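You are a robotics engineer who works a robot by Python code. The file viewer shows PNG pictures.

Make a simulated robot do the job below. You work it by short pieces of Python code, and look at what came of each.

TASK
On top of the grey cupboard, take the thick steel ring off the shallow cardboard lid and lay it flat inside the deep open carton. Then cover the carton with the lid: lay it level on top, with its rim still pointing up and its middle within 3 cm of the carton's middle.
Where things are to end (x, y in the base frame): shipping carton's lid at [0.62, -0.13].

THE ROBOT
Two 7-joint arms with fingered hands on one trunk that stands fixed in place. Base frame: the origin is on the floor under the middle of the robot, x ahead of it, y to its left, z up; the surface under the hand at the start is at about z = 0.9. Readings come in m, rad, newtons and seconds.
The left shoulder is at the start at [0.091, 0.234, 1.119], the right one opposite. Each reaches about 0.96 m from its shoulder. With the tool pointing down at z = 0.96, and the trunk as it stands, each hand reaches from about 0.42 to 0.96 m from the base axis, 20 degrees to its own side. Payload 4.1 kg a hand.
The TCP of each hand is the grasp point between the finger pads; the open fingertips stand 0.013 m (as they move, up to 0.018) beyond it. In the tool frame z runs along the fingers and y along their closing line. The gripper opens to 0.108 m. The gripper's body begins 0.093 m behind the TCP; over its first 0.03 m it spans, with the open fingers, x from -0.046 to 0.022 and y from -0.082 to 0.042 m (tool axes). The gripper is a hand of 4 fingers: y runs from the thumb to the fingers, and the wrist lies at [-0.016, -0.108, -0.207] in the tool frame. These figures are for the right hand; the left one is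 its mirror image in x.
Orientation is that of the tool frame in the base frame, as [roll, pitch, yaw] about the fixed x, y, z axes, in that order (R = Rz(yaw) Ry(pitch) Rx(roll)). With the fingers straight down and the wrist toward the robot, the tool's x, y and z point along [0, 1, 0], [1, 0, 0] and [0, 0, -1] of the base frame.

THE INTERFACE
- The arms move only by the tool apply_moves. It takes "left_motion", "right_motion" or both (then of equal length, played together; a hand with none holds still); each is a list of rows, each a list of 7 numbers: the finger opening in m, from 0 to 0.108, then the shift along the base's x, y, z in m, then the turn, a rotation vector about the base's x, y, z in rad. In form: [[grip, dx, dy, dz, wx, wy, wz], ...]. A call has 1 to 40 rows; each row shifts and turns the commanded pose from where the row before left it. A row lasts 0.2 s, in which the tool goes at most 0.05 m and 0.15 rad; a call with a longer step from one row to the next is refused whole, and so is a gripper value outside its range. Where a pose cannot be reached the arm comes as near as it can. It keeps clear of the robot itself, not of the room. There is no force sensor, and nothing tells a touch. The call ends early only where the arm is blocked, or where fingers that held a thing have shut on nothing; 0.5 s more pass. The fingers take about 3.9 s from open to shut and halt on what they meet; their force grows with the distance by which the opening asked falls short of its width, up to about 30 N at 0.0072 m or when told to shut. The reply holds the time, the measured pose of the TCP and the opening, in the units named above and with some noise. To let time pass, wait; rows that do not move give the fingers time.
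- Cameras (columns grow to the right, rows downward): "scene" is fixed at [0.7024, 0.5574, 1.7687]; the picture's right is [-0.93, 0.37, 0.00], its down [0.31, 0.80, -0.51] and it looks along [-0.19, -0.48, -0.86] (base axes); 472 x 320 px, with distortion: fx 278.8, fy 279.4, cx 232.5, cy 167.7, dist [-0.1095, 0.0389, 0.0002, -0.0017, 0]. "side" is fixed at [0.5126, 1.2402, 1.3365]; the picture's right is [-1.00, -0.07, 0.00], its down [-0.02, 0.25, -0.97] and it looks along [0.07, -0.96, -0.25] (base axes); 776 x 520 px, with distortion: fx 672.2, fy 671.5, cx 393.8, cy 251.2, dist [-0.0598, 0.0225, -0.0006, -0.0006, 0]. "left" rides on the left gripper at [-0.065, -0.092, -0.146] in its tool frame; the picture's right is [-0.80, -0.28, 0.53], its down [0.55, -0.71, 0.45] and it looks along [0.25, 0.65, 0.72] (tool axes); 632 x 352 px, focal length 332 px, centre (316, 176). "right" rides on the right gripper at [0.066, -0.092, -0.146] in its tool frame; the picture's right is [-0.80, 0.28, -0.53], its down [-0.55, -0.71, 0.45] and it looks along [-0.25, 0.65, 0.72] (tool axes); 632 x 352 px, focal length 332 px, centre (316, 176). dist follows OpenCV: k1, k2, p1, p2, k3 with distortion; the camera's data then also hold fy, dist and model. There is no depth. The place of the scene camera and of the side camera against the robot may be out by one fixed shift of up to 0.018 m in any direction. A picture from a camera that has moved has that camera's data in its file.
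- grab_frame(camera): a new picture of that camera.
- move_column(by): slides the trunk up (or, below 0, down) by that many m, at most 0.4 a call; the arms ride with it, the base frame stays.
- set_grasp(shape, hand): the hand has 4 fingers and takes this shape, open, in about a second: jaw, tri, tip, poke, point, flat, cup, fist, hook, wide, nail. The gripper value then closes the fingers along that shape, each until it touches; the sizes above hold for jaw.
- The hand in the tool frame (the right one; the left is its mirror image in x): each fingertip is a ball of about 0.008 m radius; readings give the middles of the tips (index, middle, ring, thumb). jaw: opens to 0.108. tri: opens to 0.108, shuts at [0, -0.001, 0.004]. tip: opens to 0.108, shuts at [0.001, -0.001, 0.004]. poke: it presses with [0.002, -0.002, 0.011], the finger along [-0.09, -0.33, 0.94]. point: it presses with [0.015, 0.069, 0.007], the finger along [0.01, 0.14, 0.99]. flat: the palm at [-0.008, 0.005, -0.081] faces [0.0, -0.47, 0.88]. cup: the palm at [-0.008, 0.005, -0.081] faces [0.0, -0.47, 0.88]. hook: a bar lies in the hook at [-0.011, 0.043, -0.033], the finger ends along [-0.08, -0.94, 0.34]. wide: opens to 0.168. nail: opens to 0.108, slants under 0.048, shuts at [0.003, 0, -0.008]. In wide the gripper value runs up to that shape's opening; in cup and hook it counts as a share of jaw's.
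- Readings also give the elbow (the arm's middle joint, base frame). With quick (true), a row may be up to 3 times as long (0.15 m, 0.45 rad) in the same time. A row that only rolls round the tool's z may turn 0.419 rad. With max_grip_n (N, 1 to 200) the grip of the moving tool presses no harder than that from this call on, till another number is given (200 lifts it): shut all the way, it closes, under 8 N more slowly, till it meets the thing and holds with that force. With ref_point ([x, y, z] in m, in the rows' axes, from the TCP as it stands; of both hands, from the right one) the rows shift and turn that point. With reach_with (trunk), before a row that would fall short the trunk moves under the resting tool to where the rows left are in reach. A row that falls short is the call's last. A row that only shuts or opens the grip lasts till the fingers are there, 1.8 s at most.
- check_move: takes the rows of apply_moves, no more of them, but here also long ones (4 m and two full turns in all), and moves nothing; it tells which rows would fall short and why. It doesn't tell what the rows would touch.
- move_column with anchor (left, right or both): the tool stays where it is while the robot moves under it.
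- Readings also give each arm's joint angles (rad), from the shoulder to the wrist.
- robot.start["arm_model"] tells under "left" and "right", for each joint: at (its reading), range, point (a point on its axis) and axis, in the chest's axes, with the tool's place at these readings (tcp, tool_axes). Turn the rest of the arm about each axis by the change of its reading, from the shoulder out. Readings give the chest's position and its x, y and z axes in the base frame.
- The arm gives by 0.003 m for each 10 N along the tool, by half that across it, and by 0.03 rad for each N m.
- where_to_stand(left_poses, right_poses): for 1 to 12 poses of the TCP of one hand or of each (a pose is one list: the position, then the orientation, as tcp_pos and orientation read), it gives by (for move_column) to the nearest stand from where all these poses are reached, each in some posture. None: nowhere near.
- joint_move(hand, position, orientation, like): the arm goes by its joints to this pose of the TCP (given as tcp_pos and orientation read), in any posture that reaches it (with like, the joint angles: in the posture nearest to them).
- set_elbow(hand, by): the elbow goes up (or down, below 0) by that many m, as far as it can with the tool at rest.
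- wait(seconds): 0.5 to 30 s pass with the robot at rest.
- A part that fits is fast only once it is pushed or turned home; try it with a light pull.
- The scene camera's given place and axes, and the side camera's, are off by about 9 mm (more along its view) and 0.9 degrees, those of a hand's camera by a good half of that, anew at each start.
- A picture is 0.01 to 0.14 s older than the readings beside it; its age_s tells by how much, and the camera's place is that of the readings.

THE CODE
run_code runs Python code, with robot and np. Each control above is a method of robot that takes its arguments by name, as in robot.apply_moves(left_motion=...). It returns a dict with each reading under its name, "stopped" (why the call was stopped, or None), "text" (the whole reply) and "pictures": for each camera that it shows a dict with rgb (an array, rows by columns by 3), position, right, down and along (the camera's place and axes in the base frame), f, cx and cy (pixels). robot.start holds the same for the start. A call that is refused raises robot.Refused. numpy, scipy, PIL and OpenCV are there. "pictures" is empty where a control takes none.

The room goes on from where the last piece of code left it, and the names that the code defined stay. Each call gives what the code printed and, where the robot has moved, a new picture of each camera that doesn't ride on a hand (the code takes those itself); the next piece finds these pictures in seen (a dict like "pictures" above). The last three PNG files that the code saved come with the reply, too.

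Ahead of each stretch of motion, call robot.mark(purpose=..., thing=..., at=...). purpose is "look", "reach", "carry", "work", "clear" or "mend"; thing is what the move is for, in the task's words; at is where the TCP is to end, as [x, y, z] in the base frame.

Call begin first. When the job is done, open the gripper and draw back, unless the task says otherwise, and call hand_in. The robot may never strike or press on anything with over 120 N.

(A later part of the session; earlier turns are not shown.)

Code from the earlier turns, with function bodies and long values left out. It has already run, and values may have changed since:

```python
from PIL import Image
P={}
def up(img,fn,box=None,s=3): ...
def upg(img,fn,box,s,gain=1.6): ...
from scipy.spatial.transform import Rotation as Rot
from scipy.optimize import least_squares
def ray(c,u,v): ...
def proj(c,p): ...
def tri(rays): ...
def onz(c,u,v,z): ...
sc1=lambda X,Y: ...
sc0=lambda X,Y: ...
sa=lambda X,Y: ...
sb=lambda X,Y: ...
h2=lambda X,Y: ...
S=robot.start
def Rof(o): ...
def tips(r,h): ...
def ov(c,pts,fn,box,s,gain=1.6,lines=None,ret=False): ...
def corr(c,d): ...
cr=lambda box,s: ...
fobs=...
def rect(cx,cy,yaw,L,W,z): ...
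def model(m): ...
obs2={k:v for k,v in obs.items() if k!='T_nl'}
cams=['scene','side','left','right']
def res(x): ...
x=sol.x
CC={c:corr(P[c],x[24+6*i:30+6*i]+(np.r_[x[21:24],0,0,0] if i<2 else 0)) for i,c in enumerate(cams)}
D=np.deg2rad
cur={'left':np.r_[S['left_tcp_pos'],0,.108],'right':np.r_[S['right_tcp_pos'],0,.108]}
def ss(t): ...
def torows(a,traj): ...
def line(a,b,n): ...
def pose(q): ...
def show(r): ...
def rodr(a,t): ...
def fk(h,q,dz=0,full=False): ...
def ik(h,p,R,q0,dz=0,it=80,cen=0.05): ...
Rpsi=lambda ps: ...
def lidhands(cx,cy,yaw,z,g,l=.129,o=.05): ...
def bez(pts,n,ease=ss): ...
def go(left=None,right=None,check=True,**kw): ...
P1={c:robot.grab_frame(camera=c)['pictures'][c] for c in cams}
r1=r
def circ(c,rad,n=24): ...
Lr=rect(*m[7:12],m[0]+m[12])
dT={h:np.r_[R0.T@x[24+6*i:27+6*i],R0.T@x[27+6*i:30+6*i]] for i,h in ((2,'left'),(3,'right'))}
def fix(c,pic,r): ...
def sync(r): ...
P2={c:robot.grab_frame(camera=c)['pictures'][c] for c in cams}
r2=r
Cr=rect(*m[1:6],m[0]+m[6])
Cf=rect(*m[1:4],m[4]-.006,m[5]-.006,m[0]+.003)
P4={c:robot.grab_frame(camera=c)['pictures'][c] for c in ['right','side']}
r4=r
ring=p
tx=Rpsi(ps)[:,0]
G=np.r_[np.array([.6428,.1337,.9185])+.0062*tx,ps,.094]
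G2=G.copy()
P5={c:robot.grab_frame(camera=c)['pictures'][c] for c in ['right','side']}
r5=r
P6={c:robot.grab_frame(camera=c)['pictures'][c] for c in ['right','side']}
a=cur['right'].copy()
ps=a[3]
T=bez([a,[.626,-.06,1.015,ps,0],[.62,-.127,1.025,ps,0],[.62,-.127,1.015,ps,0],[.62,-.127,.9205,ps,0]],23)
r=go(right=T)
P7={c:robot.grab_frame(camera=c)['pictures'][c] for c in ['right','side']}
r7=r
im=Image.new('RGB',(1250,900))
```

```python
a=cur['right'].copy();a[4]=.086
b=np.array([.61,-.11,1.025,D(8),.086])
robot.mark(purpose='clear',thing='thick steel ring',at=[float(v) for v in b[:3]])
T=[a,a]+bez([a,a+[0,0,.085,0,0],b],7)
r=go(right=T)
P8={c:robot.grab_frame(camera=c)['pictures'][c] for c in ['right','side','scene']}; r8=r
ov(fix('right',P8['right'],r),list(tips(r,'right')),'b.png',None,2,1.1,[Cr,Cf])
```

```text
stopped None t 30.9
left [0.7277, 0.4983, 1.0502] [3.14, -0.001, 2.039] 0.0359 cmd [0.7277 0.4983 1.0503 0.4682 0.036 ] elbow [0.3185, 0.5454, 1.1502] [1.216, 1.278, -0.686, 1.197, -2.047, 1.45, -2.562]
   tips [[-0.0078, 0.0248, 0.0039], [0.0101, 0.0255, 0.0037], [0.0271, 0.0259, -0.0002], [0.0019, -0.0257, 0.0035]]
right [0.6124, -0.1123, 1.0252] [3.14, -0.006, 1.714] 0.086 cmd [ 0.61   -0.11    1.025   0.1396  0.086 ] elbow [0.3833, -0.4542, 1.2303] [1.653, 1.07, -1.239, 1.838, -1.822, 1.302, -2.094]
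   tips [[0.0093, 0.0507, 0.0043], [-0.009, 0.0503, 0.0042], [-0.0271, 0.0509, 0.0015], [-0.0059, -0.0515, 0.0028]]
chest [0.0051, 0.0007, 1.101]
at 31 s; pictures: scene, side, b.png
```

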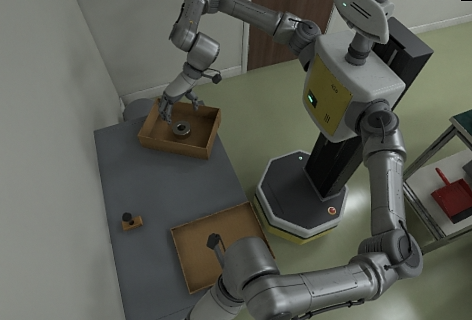

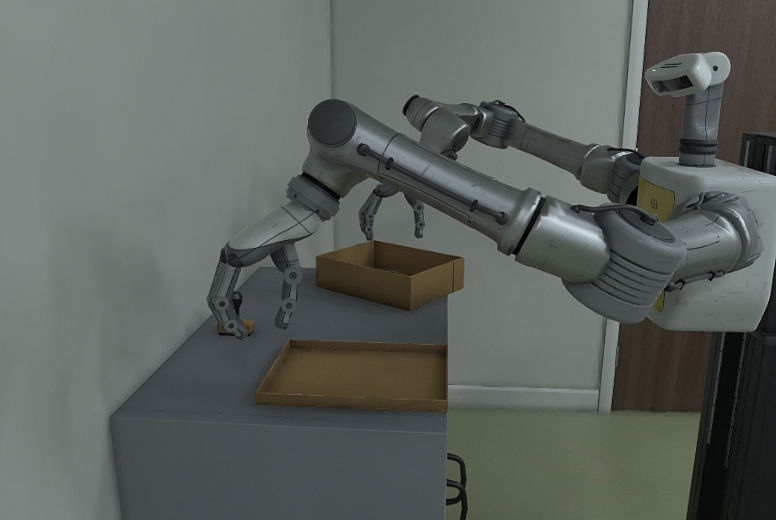

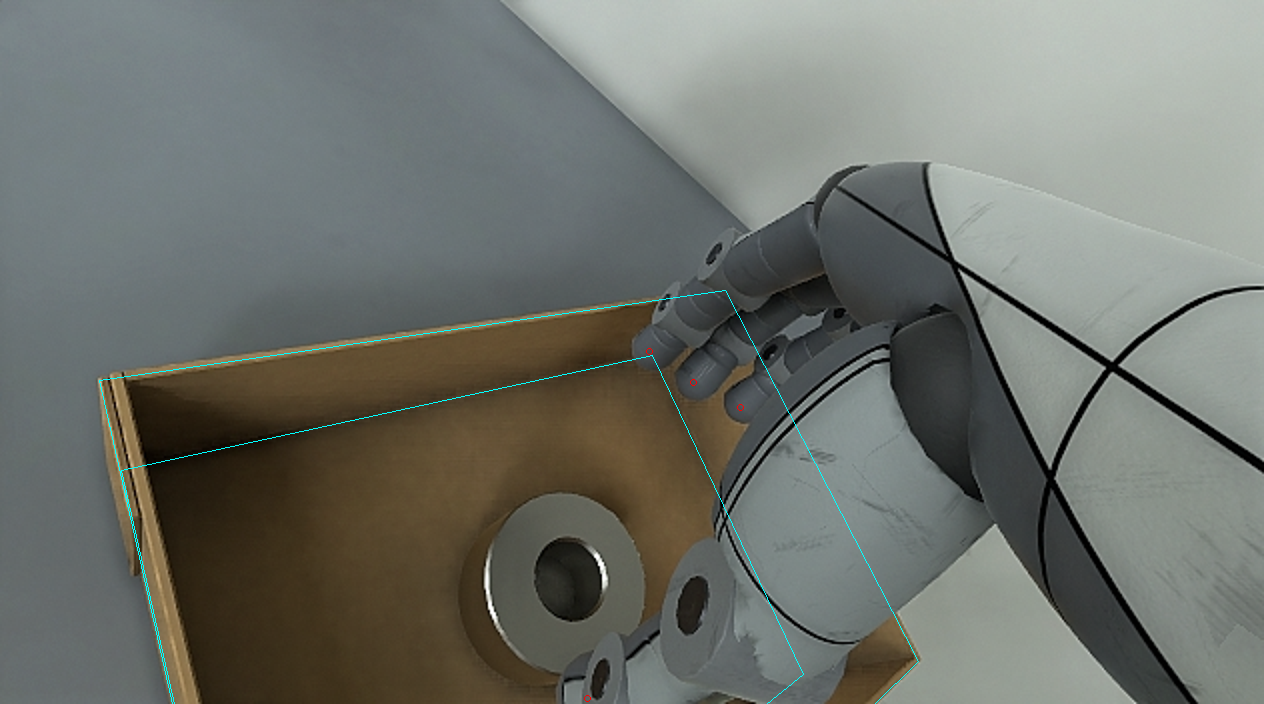

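```python
sync(r)
Lc=np.array([.6297,.3216])
gl,gr=lidhands(*Lc,0,.94,.028,l=.129,o=.045)
n=16
a=cur['right'].copy();a[4]=.028
Rt=bez([a,[.53,.16,1.04,D(3),.028],gr+[0,0,.075,0,0],gr],n)
a=cur['left'].copy();a[4]=.028
Lt=bez([a,gl+[0,0.005,.06,D(4),0],gl],n)
print(np.array(Rt)[:,:3])
robot.mark(purpose='reach',thing='shallow cardboard lid',at=[float(gr[0]),float(gr[1]),.9175])
r=go(Lt,Rt)
P9={c:robot.grab_frame(camera=c)['pictures'][c] for c in cams}; r9=r
for c,fn in (('left','a.png'),('right','b.png')):
    ov(fix(c,P9[c],r),list(tips(r,c)),fn,None,2,1.2,[Lr])
ov(fix('side',P9['side'],r),list(tips(r,'right'))+list(tips(r,'left')),'c.png',(220,270,490,430),5,1.5,[Lr])
```

```text
[[ 0.611  -0.1075  1.0255]
 [ 0.6069 -0.0941  1.0261]
 [ 0.6006 -0.0732  1.0271]
 [ 0.5925 -0.0461  1.0281]
 [ 0.5829 -0.0139  1.0289]
 [ 0.5723  0.0219  1.0293]
 [ 0.5611  0.0603  1.0288]
 [ 0.5496  0.1     1.027 ]
 [ 0.5382  0.1396  1.0235]
 [ 0.5275  0.1777  1.0176]
 [ 0.5178  0.2126  1.0086]
 [ 0.5097  0.2423  0.9954]
 [ 0.5041  0.2635  0.9776]
 [ 0.5014  0.2738  0.9587]
 [ 0.5007  0.2764  0.945 ]
 [ 0.5007  0.2766  0.94  ]]
stopped None t 34.6
left [0.7598, 0.3655, 0.9403] [3.139, 0.002, 1.575] 0.0272 cmd [0.7587 0.3666 0.94   0.     0.028 ] elbow [0.3516, 0.518, 1.0842] [1.094, 1.105, -0.723, 1.278, -1.967, 1.21, -2.789]
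   tips [[-0.0082, 0.0212, 0.0042], [0.01, 0.0222, 0.0044], [0.0275, 0.0222, -0.001], [0.001, -0.022, 0.0032]]
right [0.5018, 0.2785, 0.9405] [-3.141, -0.005, 1.572] 0.0271 cmd [0.5007 0.2766 0.94   0.     0.028 ] elbow [0.4264, -0.0669, 1.2096] [1.915, 0.024, -1.349, 1.285, -1.95, 1.524, -1.468]
   tips [[0.0085, 0.0222, 0.004], [-0.0105, 0.0211, 0.0031], [-0.0267, 0.0223, 0.0001], [-0.0007, -0.022, 0.003]]
chest [0.0053, 0.0038, 1.1015]
at 35 s; pictures: scene, side, a.png, b.png, c.png
```

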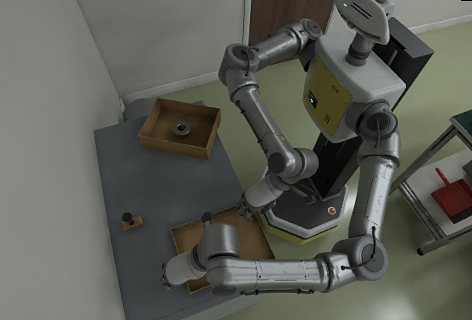

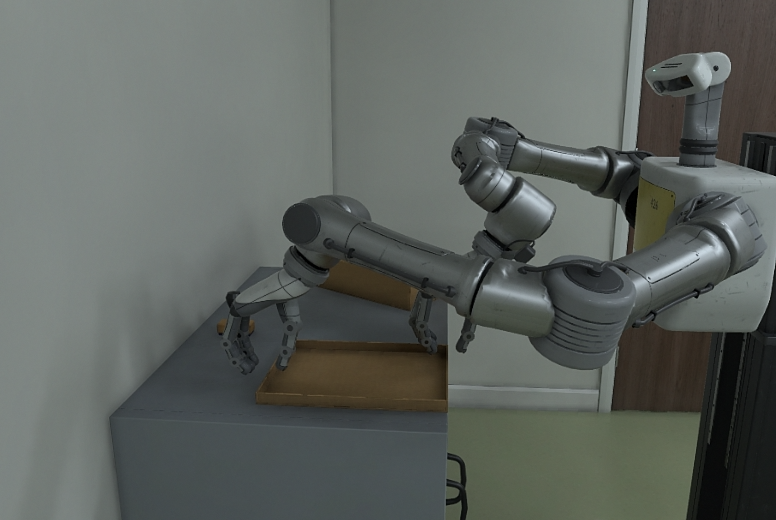

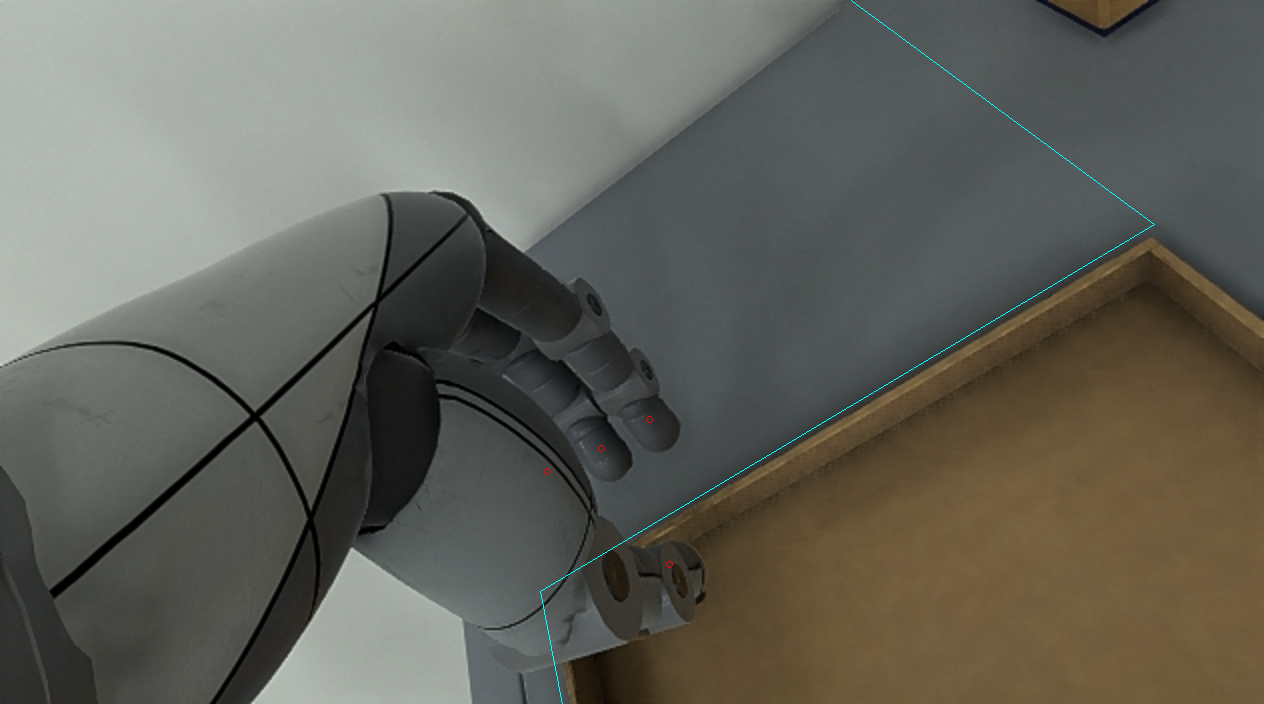

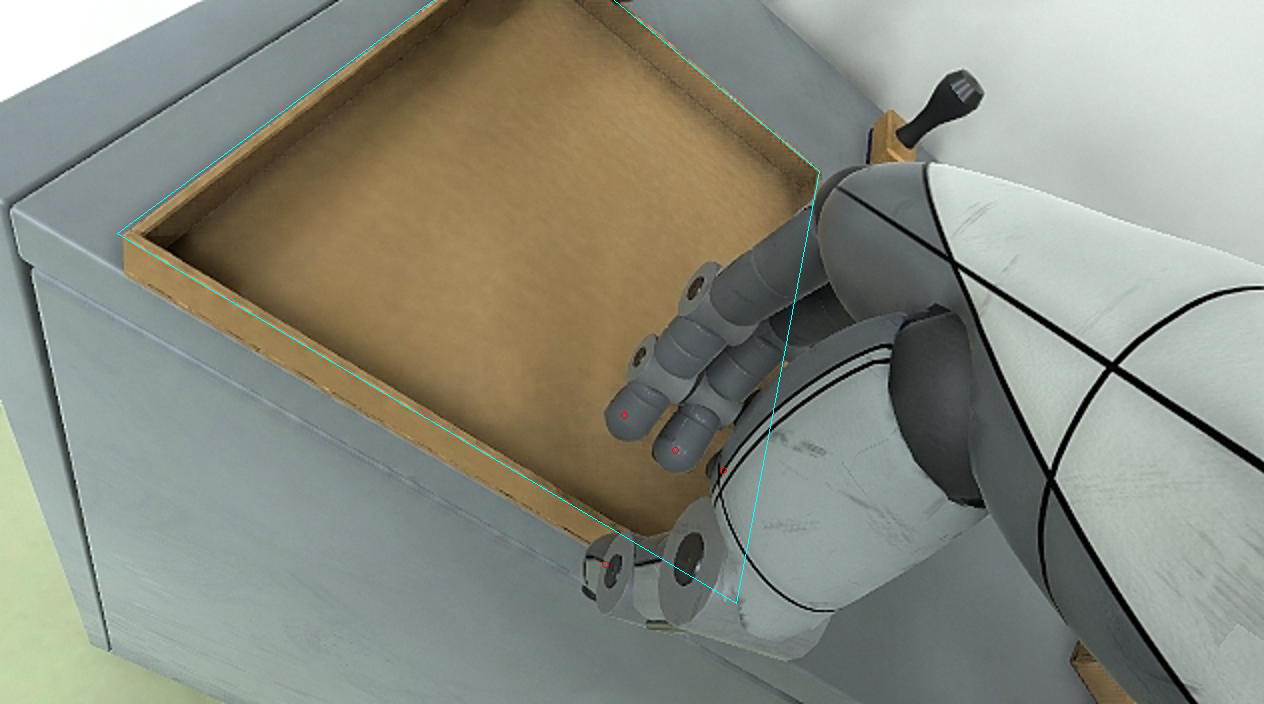

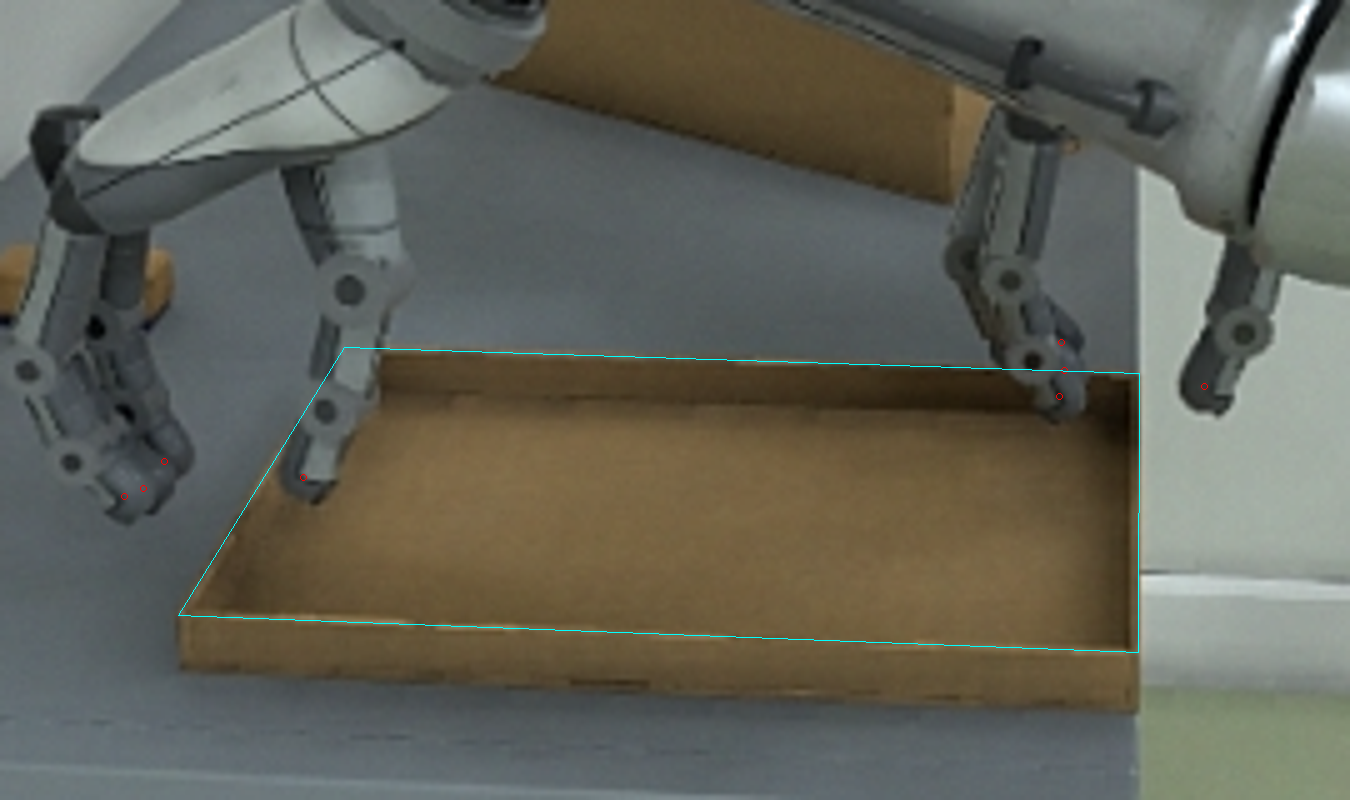

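```python
O=[]  # (cam, pic, reading, key or point, uv, sigma)
for k,o in obs2.items():
    for c,uv in o.items(): O.append((c,P[c],S,k,uv,.6 if not k.endswith(('xmin','ymax')) else 1.2))
O+=[('left',P1['left'],r1,'L_fl',h2(1004,501),1),('right',P1['right'],r1,'L_fl',h2(651,255),1),('right',P1['right'],r1,'ring',h2(556,536),1.5),
    ('right',P2['right'],r2,'L_fl',h2(735,177),1),('right',P2['right'],r2,'L_fr',h2(997,595),1),('right',P4['right'],r4,'L_fr',h2(495,233),1),
    ('right',P5['right'],r5,'L_fr',h2(613,121),1),('right',P5['right'],r5,'stamp',h2(872,52),1.5),('right',P4['right'],r4,'stamp',h2(710,198),1.5),
    ('left',P9['left'],r9,'L_fr',h2(1152,238),1),('right',P9['right'],r9,'L_nl',h2(122,235),1),('right',P9['right'],r9,'L_fr',h2(819,173),1),
    ('right',P7['right'],r7,'C_xmax',h2(868,140),1),('right',P8['right'],r8,'C_ymin',h2(921,659),1),('right',P8['right'],r8,'C_ymax',h2(110,373),1)]
g9=cr((220,270),5);g1=cr((200,240),4.5)
for c,p,uv in fobs: O.append((c,P[c],S,('tip',p),uv,1.2))
O+=[('side',P9['side'],r9,('tip',tips(r9,'left')[3]),g9(304,478),.8),('side',P9['side'],r9,('tip',tips(r9,'right')[3]),g9(1202,389),.8),
    ('side',P9['side'],r9,('tip',tips(r9,'right')[0]),g9(1064,397),.8),('side',P9['side'],r9,('tip',tips(r9,'left')[0]),g9(168,455),.8),
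    ('side',P1['side'],r1,('tip',tips(r1,'left')[3]),g1(363,374),.8),('side',P1['side'],r1,('tip',tips(r1,'right')[3]),g1(869,345),.8)]
for c,i,uv in (('left',0,(657,429)),('left',1,(610,459)),('right',0,(628,419)),('right',1,(676,449))): O.append((c,P9[c],r9,('tip',tips(r9,c)[i]),h2(*uv),1.5))
for c,i,uv in (('left',0,(622,337)),('left',1,(581,367)),('left',2,(533,387)),('right',0,(662,327)),('right',1,(704,357)),('right',2,(752,377))): O.append((c,P[c],S,('tip',tips(S,c)[i]),h2(*uv),1.5))
def res2(x):
    M=model(x[:21]); sh=x[21:24]; Dd={c:x[24+6*i:30+6*i] for i,c in enumerate(cams)}; out=[]
    for c,pic,rr,k,uv,sg in O:
        d=Dd[c]
        if c in cams[:2]: d=d+np.r_[sh,0,0,0]
        else: R=Rof(rr[c+'_orientation']); d=np.r_[R@d[:3],R@d[3:]]
        p=M[k] if isinstance(k,str) else k[1]+[0,0,x[48]]
        out+=list((proj(corr(pic,d),p)-uv)/sg)
    out+=list(sh/.009)+[x[48]/.001]
    for c in cams:
        s=1 if c in cams[:2] else .55
        out+=list(Dd[c][:3]/(.007*s))+list(Dd[c][3:]/(.012*s))
    return np.array(out)
sol2=least_squares(res2,np.r_[x[:36],dT['left'],dT['right'],0],x_scale=.01);x2=sol2.x
sd=np.sqrt(np.diag(np.linalg.inv(sol2.jac.T@sol2.jac)))
for n_,v,s in zip('zt Cx Cy Cyaw CL CW CH Lx Ly Lyaw LL LW Lh rx ry rz'.split(),x2,sd): print(n_,round(v,4),round(s,4))
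print(x2[48],sol2.cost,len(sol2.fun),np.abs(sol2.fun).max());print(x2[24:48].reshape(4,6))
m=x2[:21];dT={'left':x2[36:42],'right':x2[42:48]}
for i,c in enumerate(cams[:2]): CC[c]=corr(P[c],x2[24+6*i:30+6*i]+np.r_[x2[21:24],0,0,0])
Lr=rect(*m[7:12],m[0]+m[12]);Lr.append(Lr[0]);Cr=rect(*m[1:6],m[0]+m[6]);Cr.append(Cr[0])
```

```text
zt 0.9022 0.0012
Cx 0.623 0.0007
Cy -0.1322 0.0007
Cyaw -0.5906 0.0034
CL 0.2484 0.0008
CW 0.1887 0.0008
CH 0.0698 0.0007
Lx 0.63 0.0005
Ly 0.3217 0.0005
Lyaw 0.0022 0.002
LL 0.2618 0.0005
LW 0.1982 0.0005
Lh 0.0167 0.0007
rx 0.6299 0.0007
ry 0.3216 0.0007
rz 0.933 0.0013
-0.00045518000029240197 51.99498633646699 180 3.0484186025372395
[[-0.0031 -0.0076 -0.0149  0.0035  0.014   0.0033]
 [ 0.0002  0.0055  0.0072 -0.0093  0.002   0.0076]
 [-0.0007  0.0032 -0.0066  0.0023  0.0054 -0.0066]
 [ 0.0002 -0.0022 -0.0023 -0.0089  0.0039 -0.0036]]
at 35 s; pictures: none, as the robot has not moved
```

```python
sync(r)
gl=np.array([.7594,.3655,.9165,0,.022]);gr=np.array([.5008,.278,.917,0,.022])
sl=gl.copy();sl[4]=0;sr=gr.copy();sr[4]=0
r=go(line(cur['left'],gl,5)+[sl]*3,line(cur['right'],gr,5)+[sr]*3,max_grip_n=18)
P10={c:robot.grab_frame(camera=c)['pictures'][c] for c in cams}; r10=r
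for c,fn in (('left','a.png'),('right','b.png')):
    ov(fix(c,P10[c],r),list(tips(r,c)),fn,None,2,1.2,[Lr[:2],Lr[2:4]] if c=='right' else [Lr[:2]])
ov(fix('side',P10['side'],r),list(tips(r,'right'))+list(tips(r,'left')),'c.png',(220,290,490,430),5,1.5,[Lr])
```

```text
stopped None t 38.3
left [0.7587, 0.3649, 0.916] [3.138, 0.002, 1.561] 0.0002 cmd [0.7594 0.3655 0.9165 0.     0.    ] elbow [0.3459, 0.5195, 1.0771] [1.059, 1.098, -0.731, 1.283, -1.974, 1.169, -2.794]
   tips [[-0.0082, 0.0053, 0.0038], [0.0094, 0.0056, 0.0041], [0.0271, 0.0045, -0.0003], [-0.0003, -0.0085, 0.0032]]
right [0.4985, 0.2796, 0.9179] [-3.14, -0.01, 1.57] 0.0008 cmd [0.5008 0.278  0.917  0.     0.    ] elbow [0.4299, -0.0648, 1.2021] [1.888, 0.009, -1.379, 1.295, -1.972, 1.503, -1.431]
   tips [[0.0083, 0.0036, 0.0021], [-0.01, 0.0058, 0.0028], [-0.0275, 0.0057, 0.0004], [0.0015, -0.0097, 0.0032]]
chest [0.0053, 0.0039, 1.1015]
at 38 s; pictures: scene, side, a.png, b.png, c.png
```

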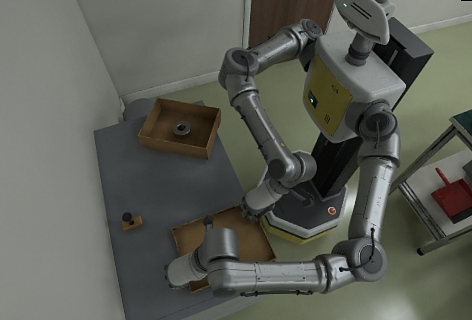

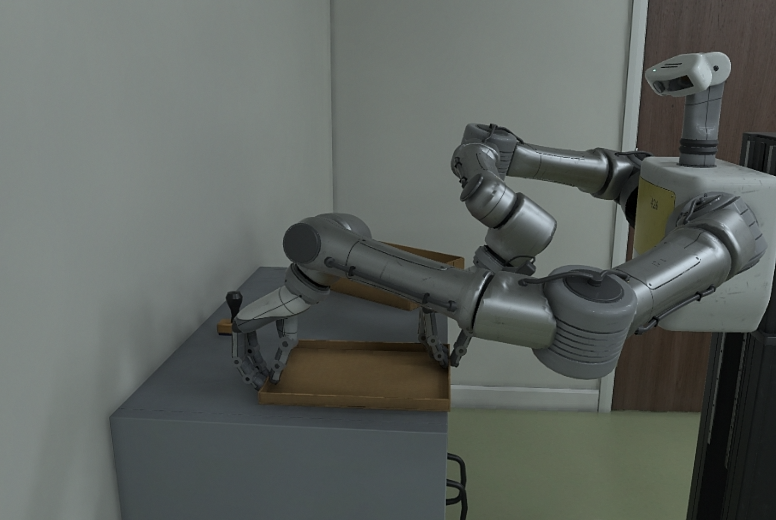

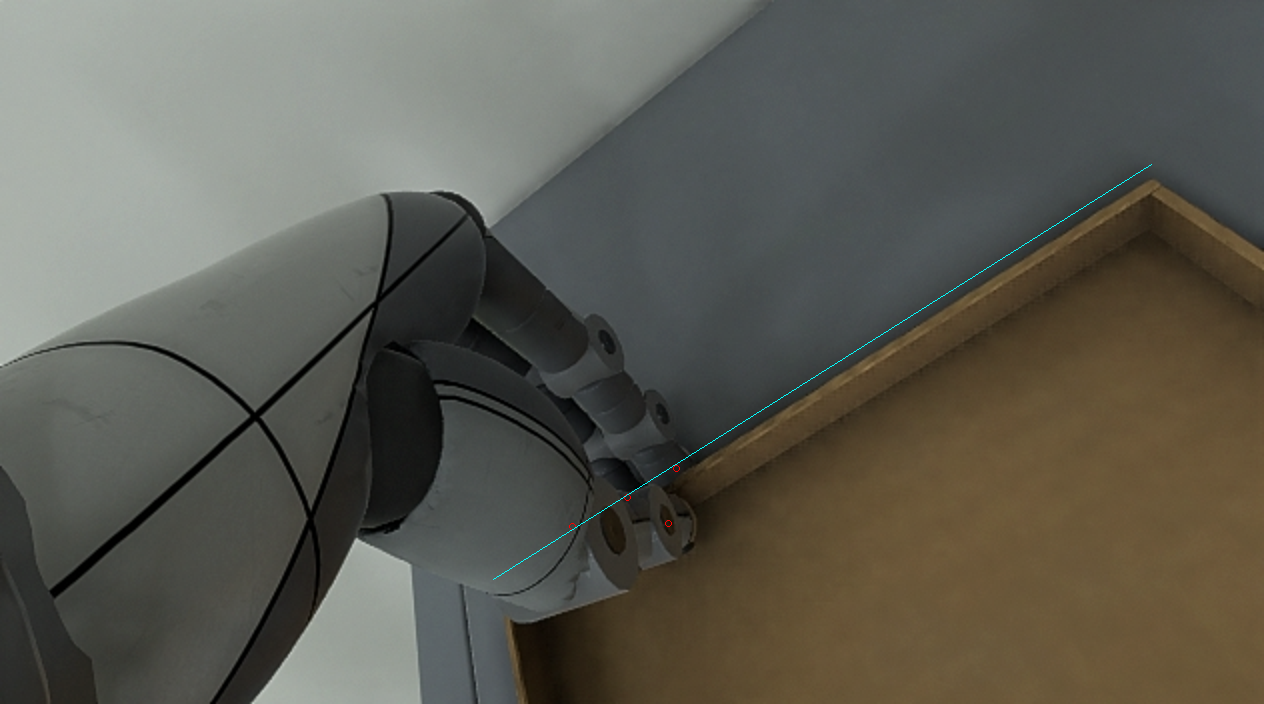

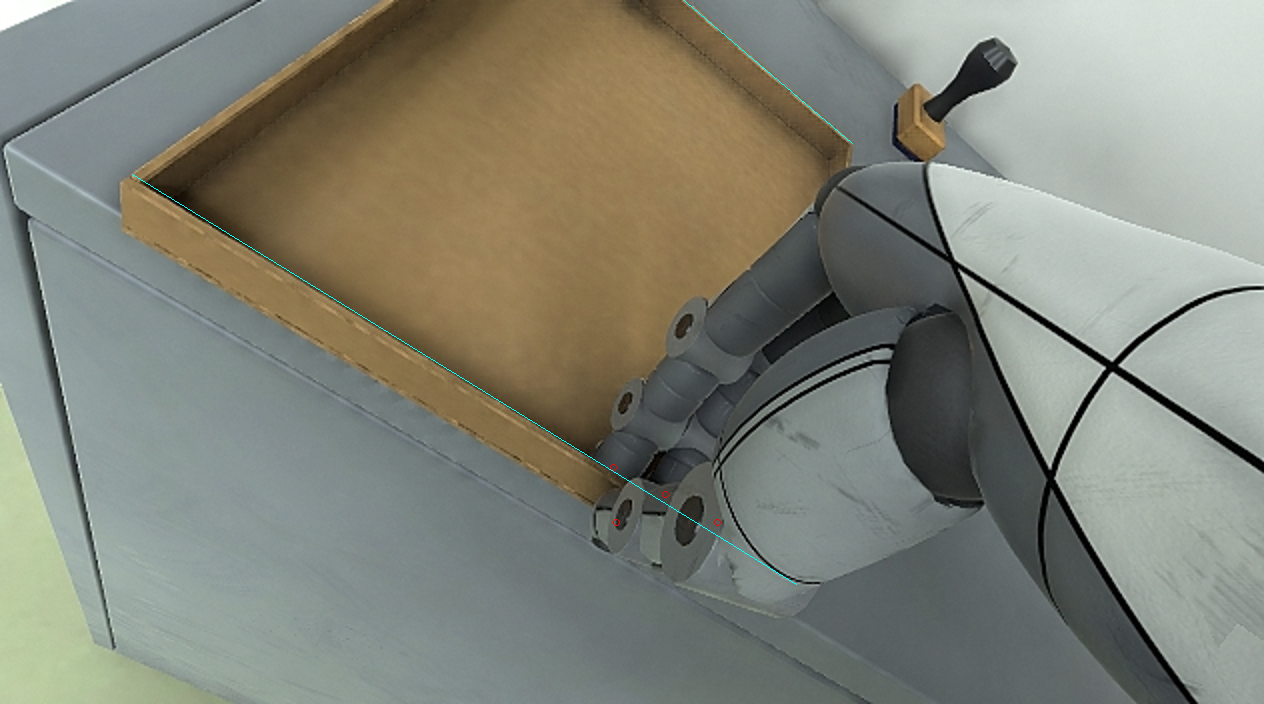

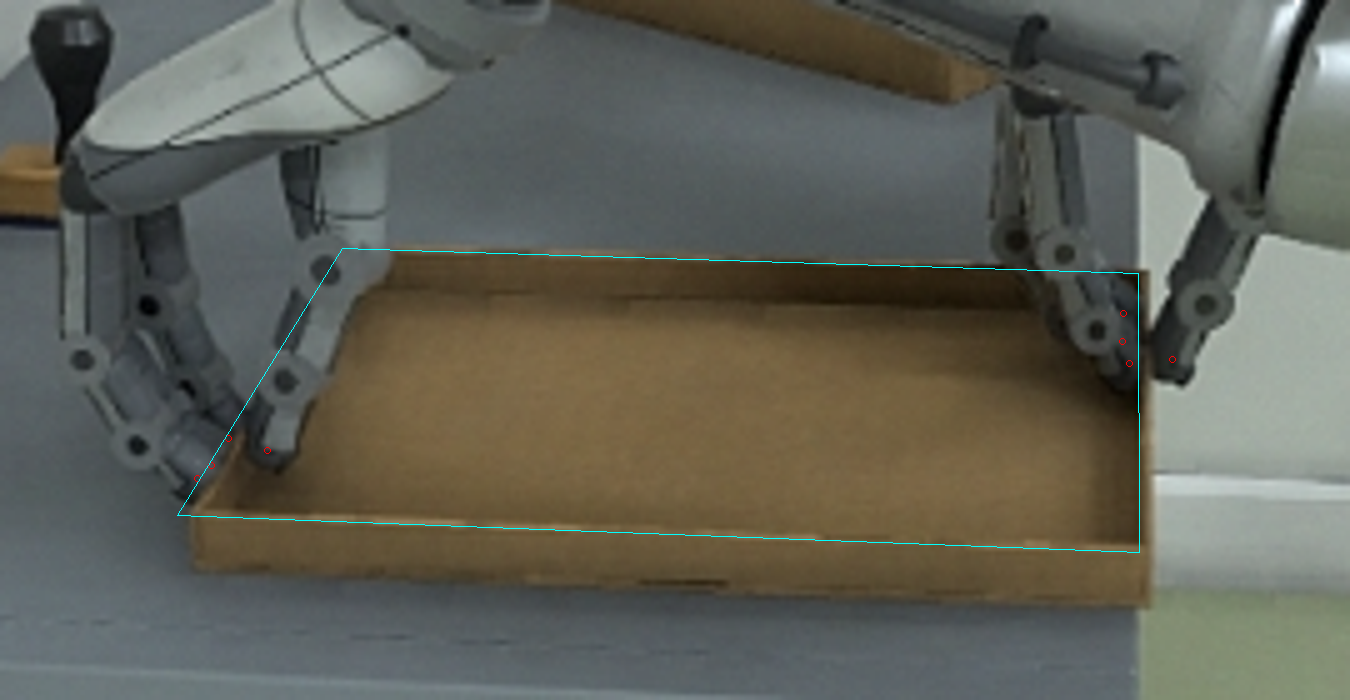

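```python
sync(r)
lid0=np.array([.6265,.3217,.9025,0,0]);lid=lid0.copy()
H0={h:cur[h].copy() for h in cur}
def handat(h,L):
    q=H0[h].copy();Rz=Rot.from_rotvec([0,0,L[3]-lid0[3]]).as_matrix()
    q[:3]=L[:3]+Rz@(H0[h][:3]-lid0[:3]);q[3]+=L[3]-lid0[3];q[4]=L[4];return q
def golid(T,**kw):
    global lid
    r=go([handat('left',np.array(L)) for L in T],[handat('right',np.array(L)) for L in T],**kw);lid=np.array(T[-1]);return r
def lidrect(L,top=True):
    q=rect(L[0],L[1],L[3],m[10],m[11],L[2]+(m[12] if top else 0));return q+[q[0]]
def dense(c,poly):
    out=[]
    for p,q in zip(poly,poly[1:]):
        s=[p+(q-p)*t for t in np.linspace(0,1,25)];s=[v for v in s if (v-c['position'])@c['along']>.03]
        if len(s)>1: out.append(s)
    return out
def look(r,box,s=5,extra=[]):
    PP={c:robot.grab_frame(camera=c)['pictures'][c] for c in cams}
    for c,fn in (('left','a.png'),('right','b.png')):
        cc=fix(c,PP[c],r);ov(cc,[],fn,None,2,1.2,sum([dense(cc,p) for p in [lidrect(lid)]+extra],[]))
    ov(fix('side',PP['side'],r),[],'c.png',box,s,1.5,[lidrect(lid)]);return PP
# check the whole carry first
way=[np.array(v) for v in ([.6265,.31,.94,0,0],[.626,.2,.99,-.15,0],[.624,0,1.0,-.45,0],[.6235,-.1325,.995,-.5906,0],[.6235,-.1325,.97,-.5906,0])]
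print(robot.check_move(left_motion=torows(cur['left'],[handat('left',w) for w in way]),right_motion=torows(cur['right'],[handat('right',w) for w in way]))['text'])
robot.mark(purpose='carry',thing='shallow cardboard lid',at=[float(v) for v in handat('right',way[-1])[:3]])
r=golid(bez([lid,lid+[0,0,.025,0,0],way[0]],7))
P11=look(r,(220,270,490,430));r11=r
```

```text
every row is in reach
left fingertips at the last pose, as now bent (base frame): [[0.757, -0.178, 0.981], [0.767, -0.164, 0.981], [0.776, -0.149, 0.985], [0.75, -0.165, 0.982]]
right fingertips at the last pose, as now bent (base frame): [[0.502, -0.093, 0.982], [0.493, -0.108, 0.982], [0.483, -0.123, 0.985], [0.487, -0.091, 0.982]]
stopped None t 40.2
left [0.7584, 0.3535, 0.9547] [3.139, 0.004, 1.563] 0.0002 cmd [ 0.7587  0.3532  0.9535 -0.0098  0.    ] elbow [0.357, 0.5094, 1.0889] [1.115, 1.089, -0.709, 1.283, -1.976, 1.244, -2.784]
   tips [[-0.0089, 0.0053, 0.0042], [0.0089, 0.0059, 0.0038], [0.0271, 0.0045, -0.0003], [-0.0009, -0.0088, 0.0029]]
right [0.4985, 0.2672, 0.9533] [-3.141, -0.011, 1.57] 0.0008 cmd [ 0.4985  0.2679  0.9554 -0.0008  0.    ] elbow [0.4297, -0.0762, 1.2219] [1.927, 0.066, -1.344, 1.339, -1.932, 1.532, -1.449]
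   tips [[0.0077, 0.0053, 0.0045], [-0.01, 0.0058, 0.0028], [-0.0275, 0.0057, 0.0004], [0.0008, -0.0087, 0.0034]]
chest [0.0054, 0.0038, 1.102]
at 40 s; pictures: scene, side, a.png, b.png, c.png
```

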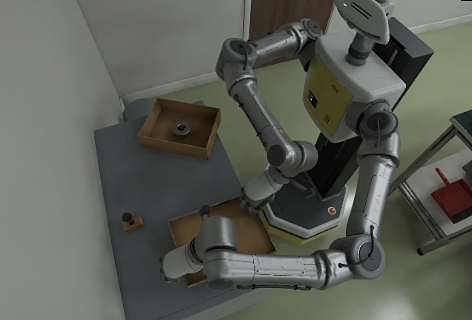

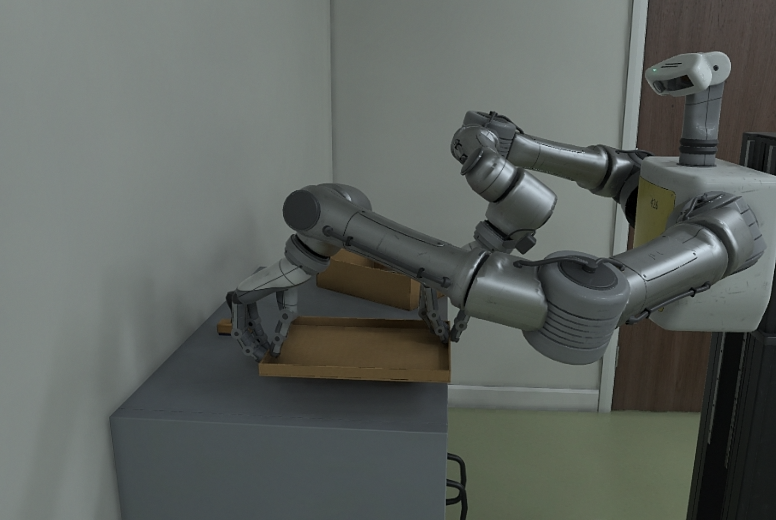

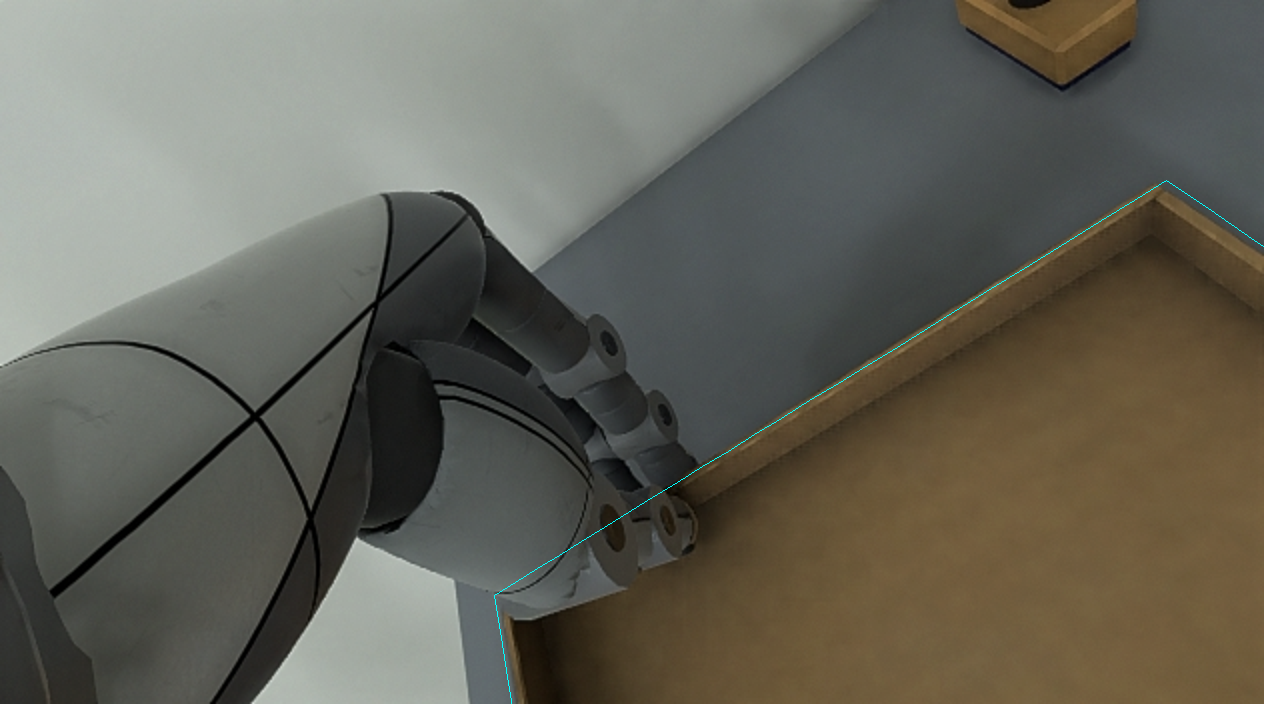

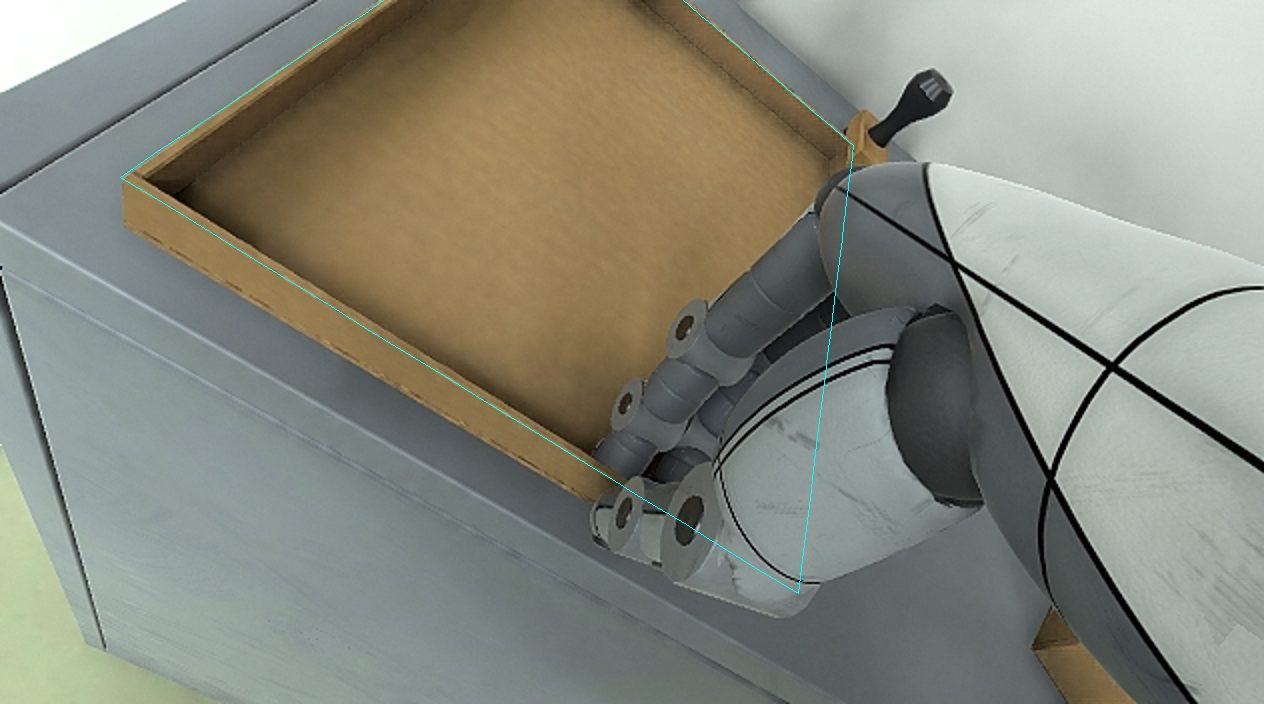

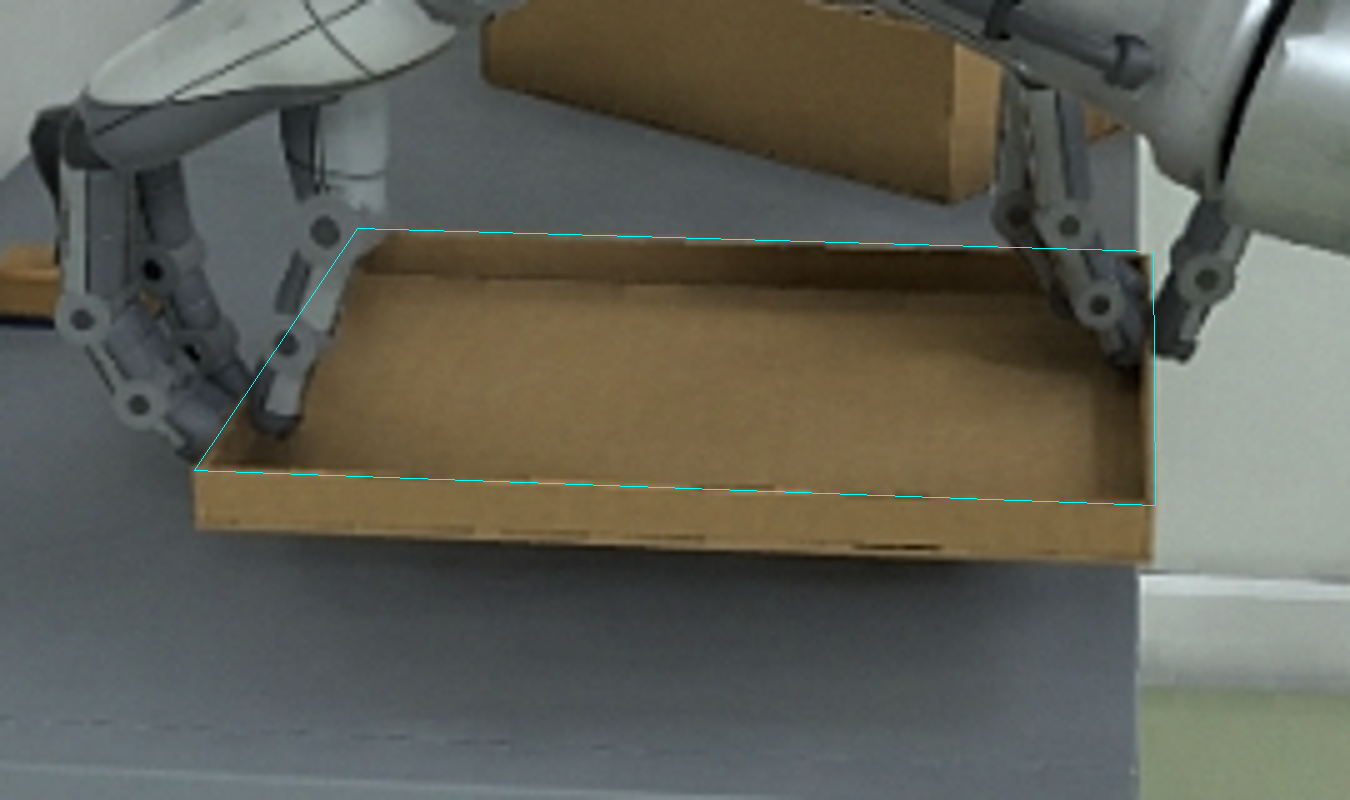

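```python
goal=np.array([.6235,-.1325,.986,-.5906,0])
T=bez([lid,[.6265,.28,1.0,0,0],[.626,.2,1.012,-.12,0],[.6237,-.09,1.005,-.55,0],goal],32)
assert all(q[2]>.985 for q in T if q[1]<.19)
print(np.array(T)[::3,:4])
r=golid(T)
P12=look(r,(285,190,495,330),6,[Cr]);r12=r
```

```text
[[ 0.6265  0.3094  0.9412 -0.    ]
 [ 0.6265  0.299   0.9565 -0.0044]
 [ 0.6263  0.2692  0.9777 -0.0342]
 [ 0.626   0.2209  0.992  -0.0968]
 [ 0.6256  0.1617  0.9994 -0.1794]
 [ 0.6252  0.0975  1.0023 -0.2712]
 [ 0.6247  0.0332  1.0021 -0.3635]
 [ 0.6242 -0.0264  0.9998 -0.4486]
 [ 0.6239 -0.0768  0.9959 -0.5191]
 [ 0.6236 -0.1133  0.9911 -0.5679]
 [ 0.6235 -0.1313  0.9865 -0.5894]]
stopped None t 47.1
left [0.7563, -0.1725, 1.0005] [3.14, -0.002, 0.978] 0.0002 cmd [ 0.7574 -0.1702  0.9995 -0.6004  0.    ] elbow [0.468, 0.1564, 1.1391] [1.618, 0.185, -0.853, 0.707, -2.016, 1.206, -2.939]
   tips [[-0.0089, 0.0053, 0.0042], [0.0101, 0.0047, 0.0037], [0.0271, 0.0045, -0.0003], [-0.0009, -0.0088, 0.0029]]
right [0.4947, -0.1012, 1.0019] [3.141, -0.008, 0.983] 0.001 cmd [ 0.4937 -0.0962  1.0014 -0.5914  0.    ] elbow [0.401, -0.3753, 1.2941] [1.918, 0.887, -1.47, 2.096, -1.714, 1.724, -0.995]
   tips [[0.0081, 0.0044, 0.0027], [-0.01, 0.0058, 0.0028], [-0.0275, 0.0057, 0.0004], [0.001, -0.01, 0.0029]]
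chest [0.0049, -0.002, 1.1009]
at 47 s; pictures: scene, side, a.png, b.png, c.png
```

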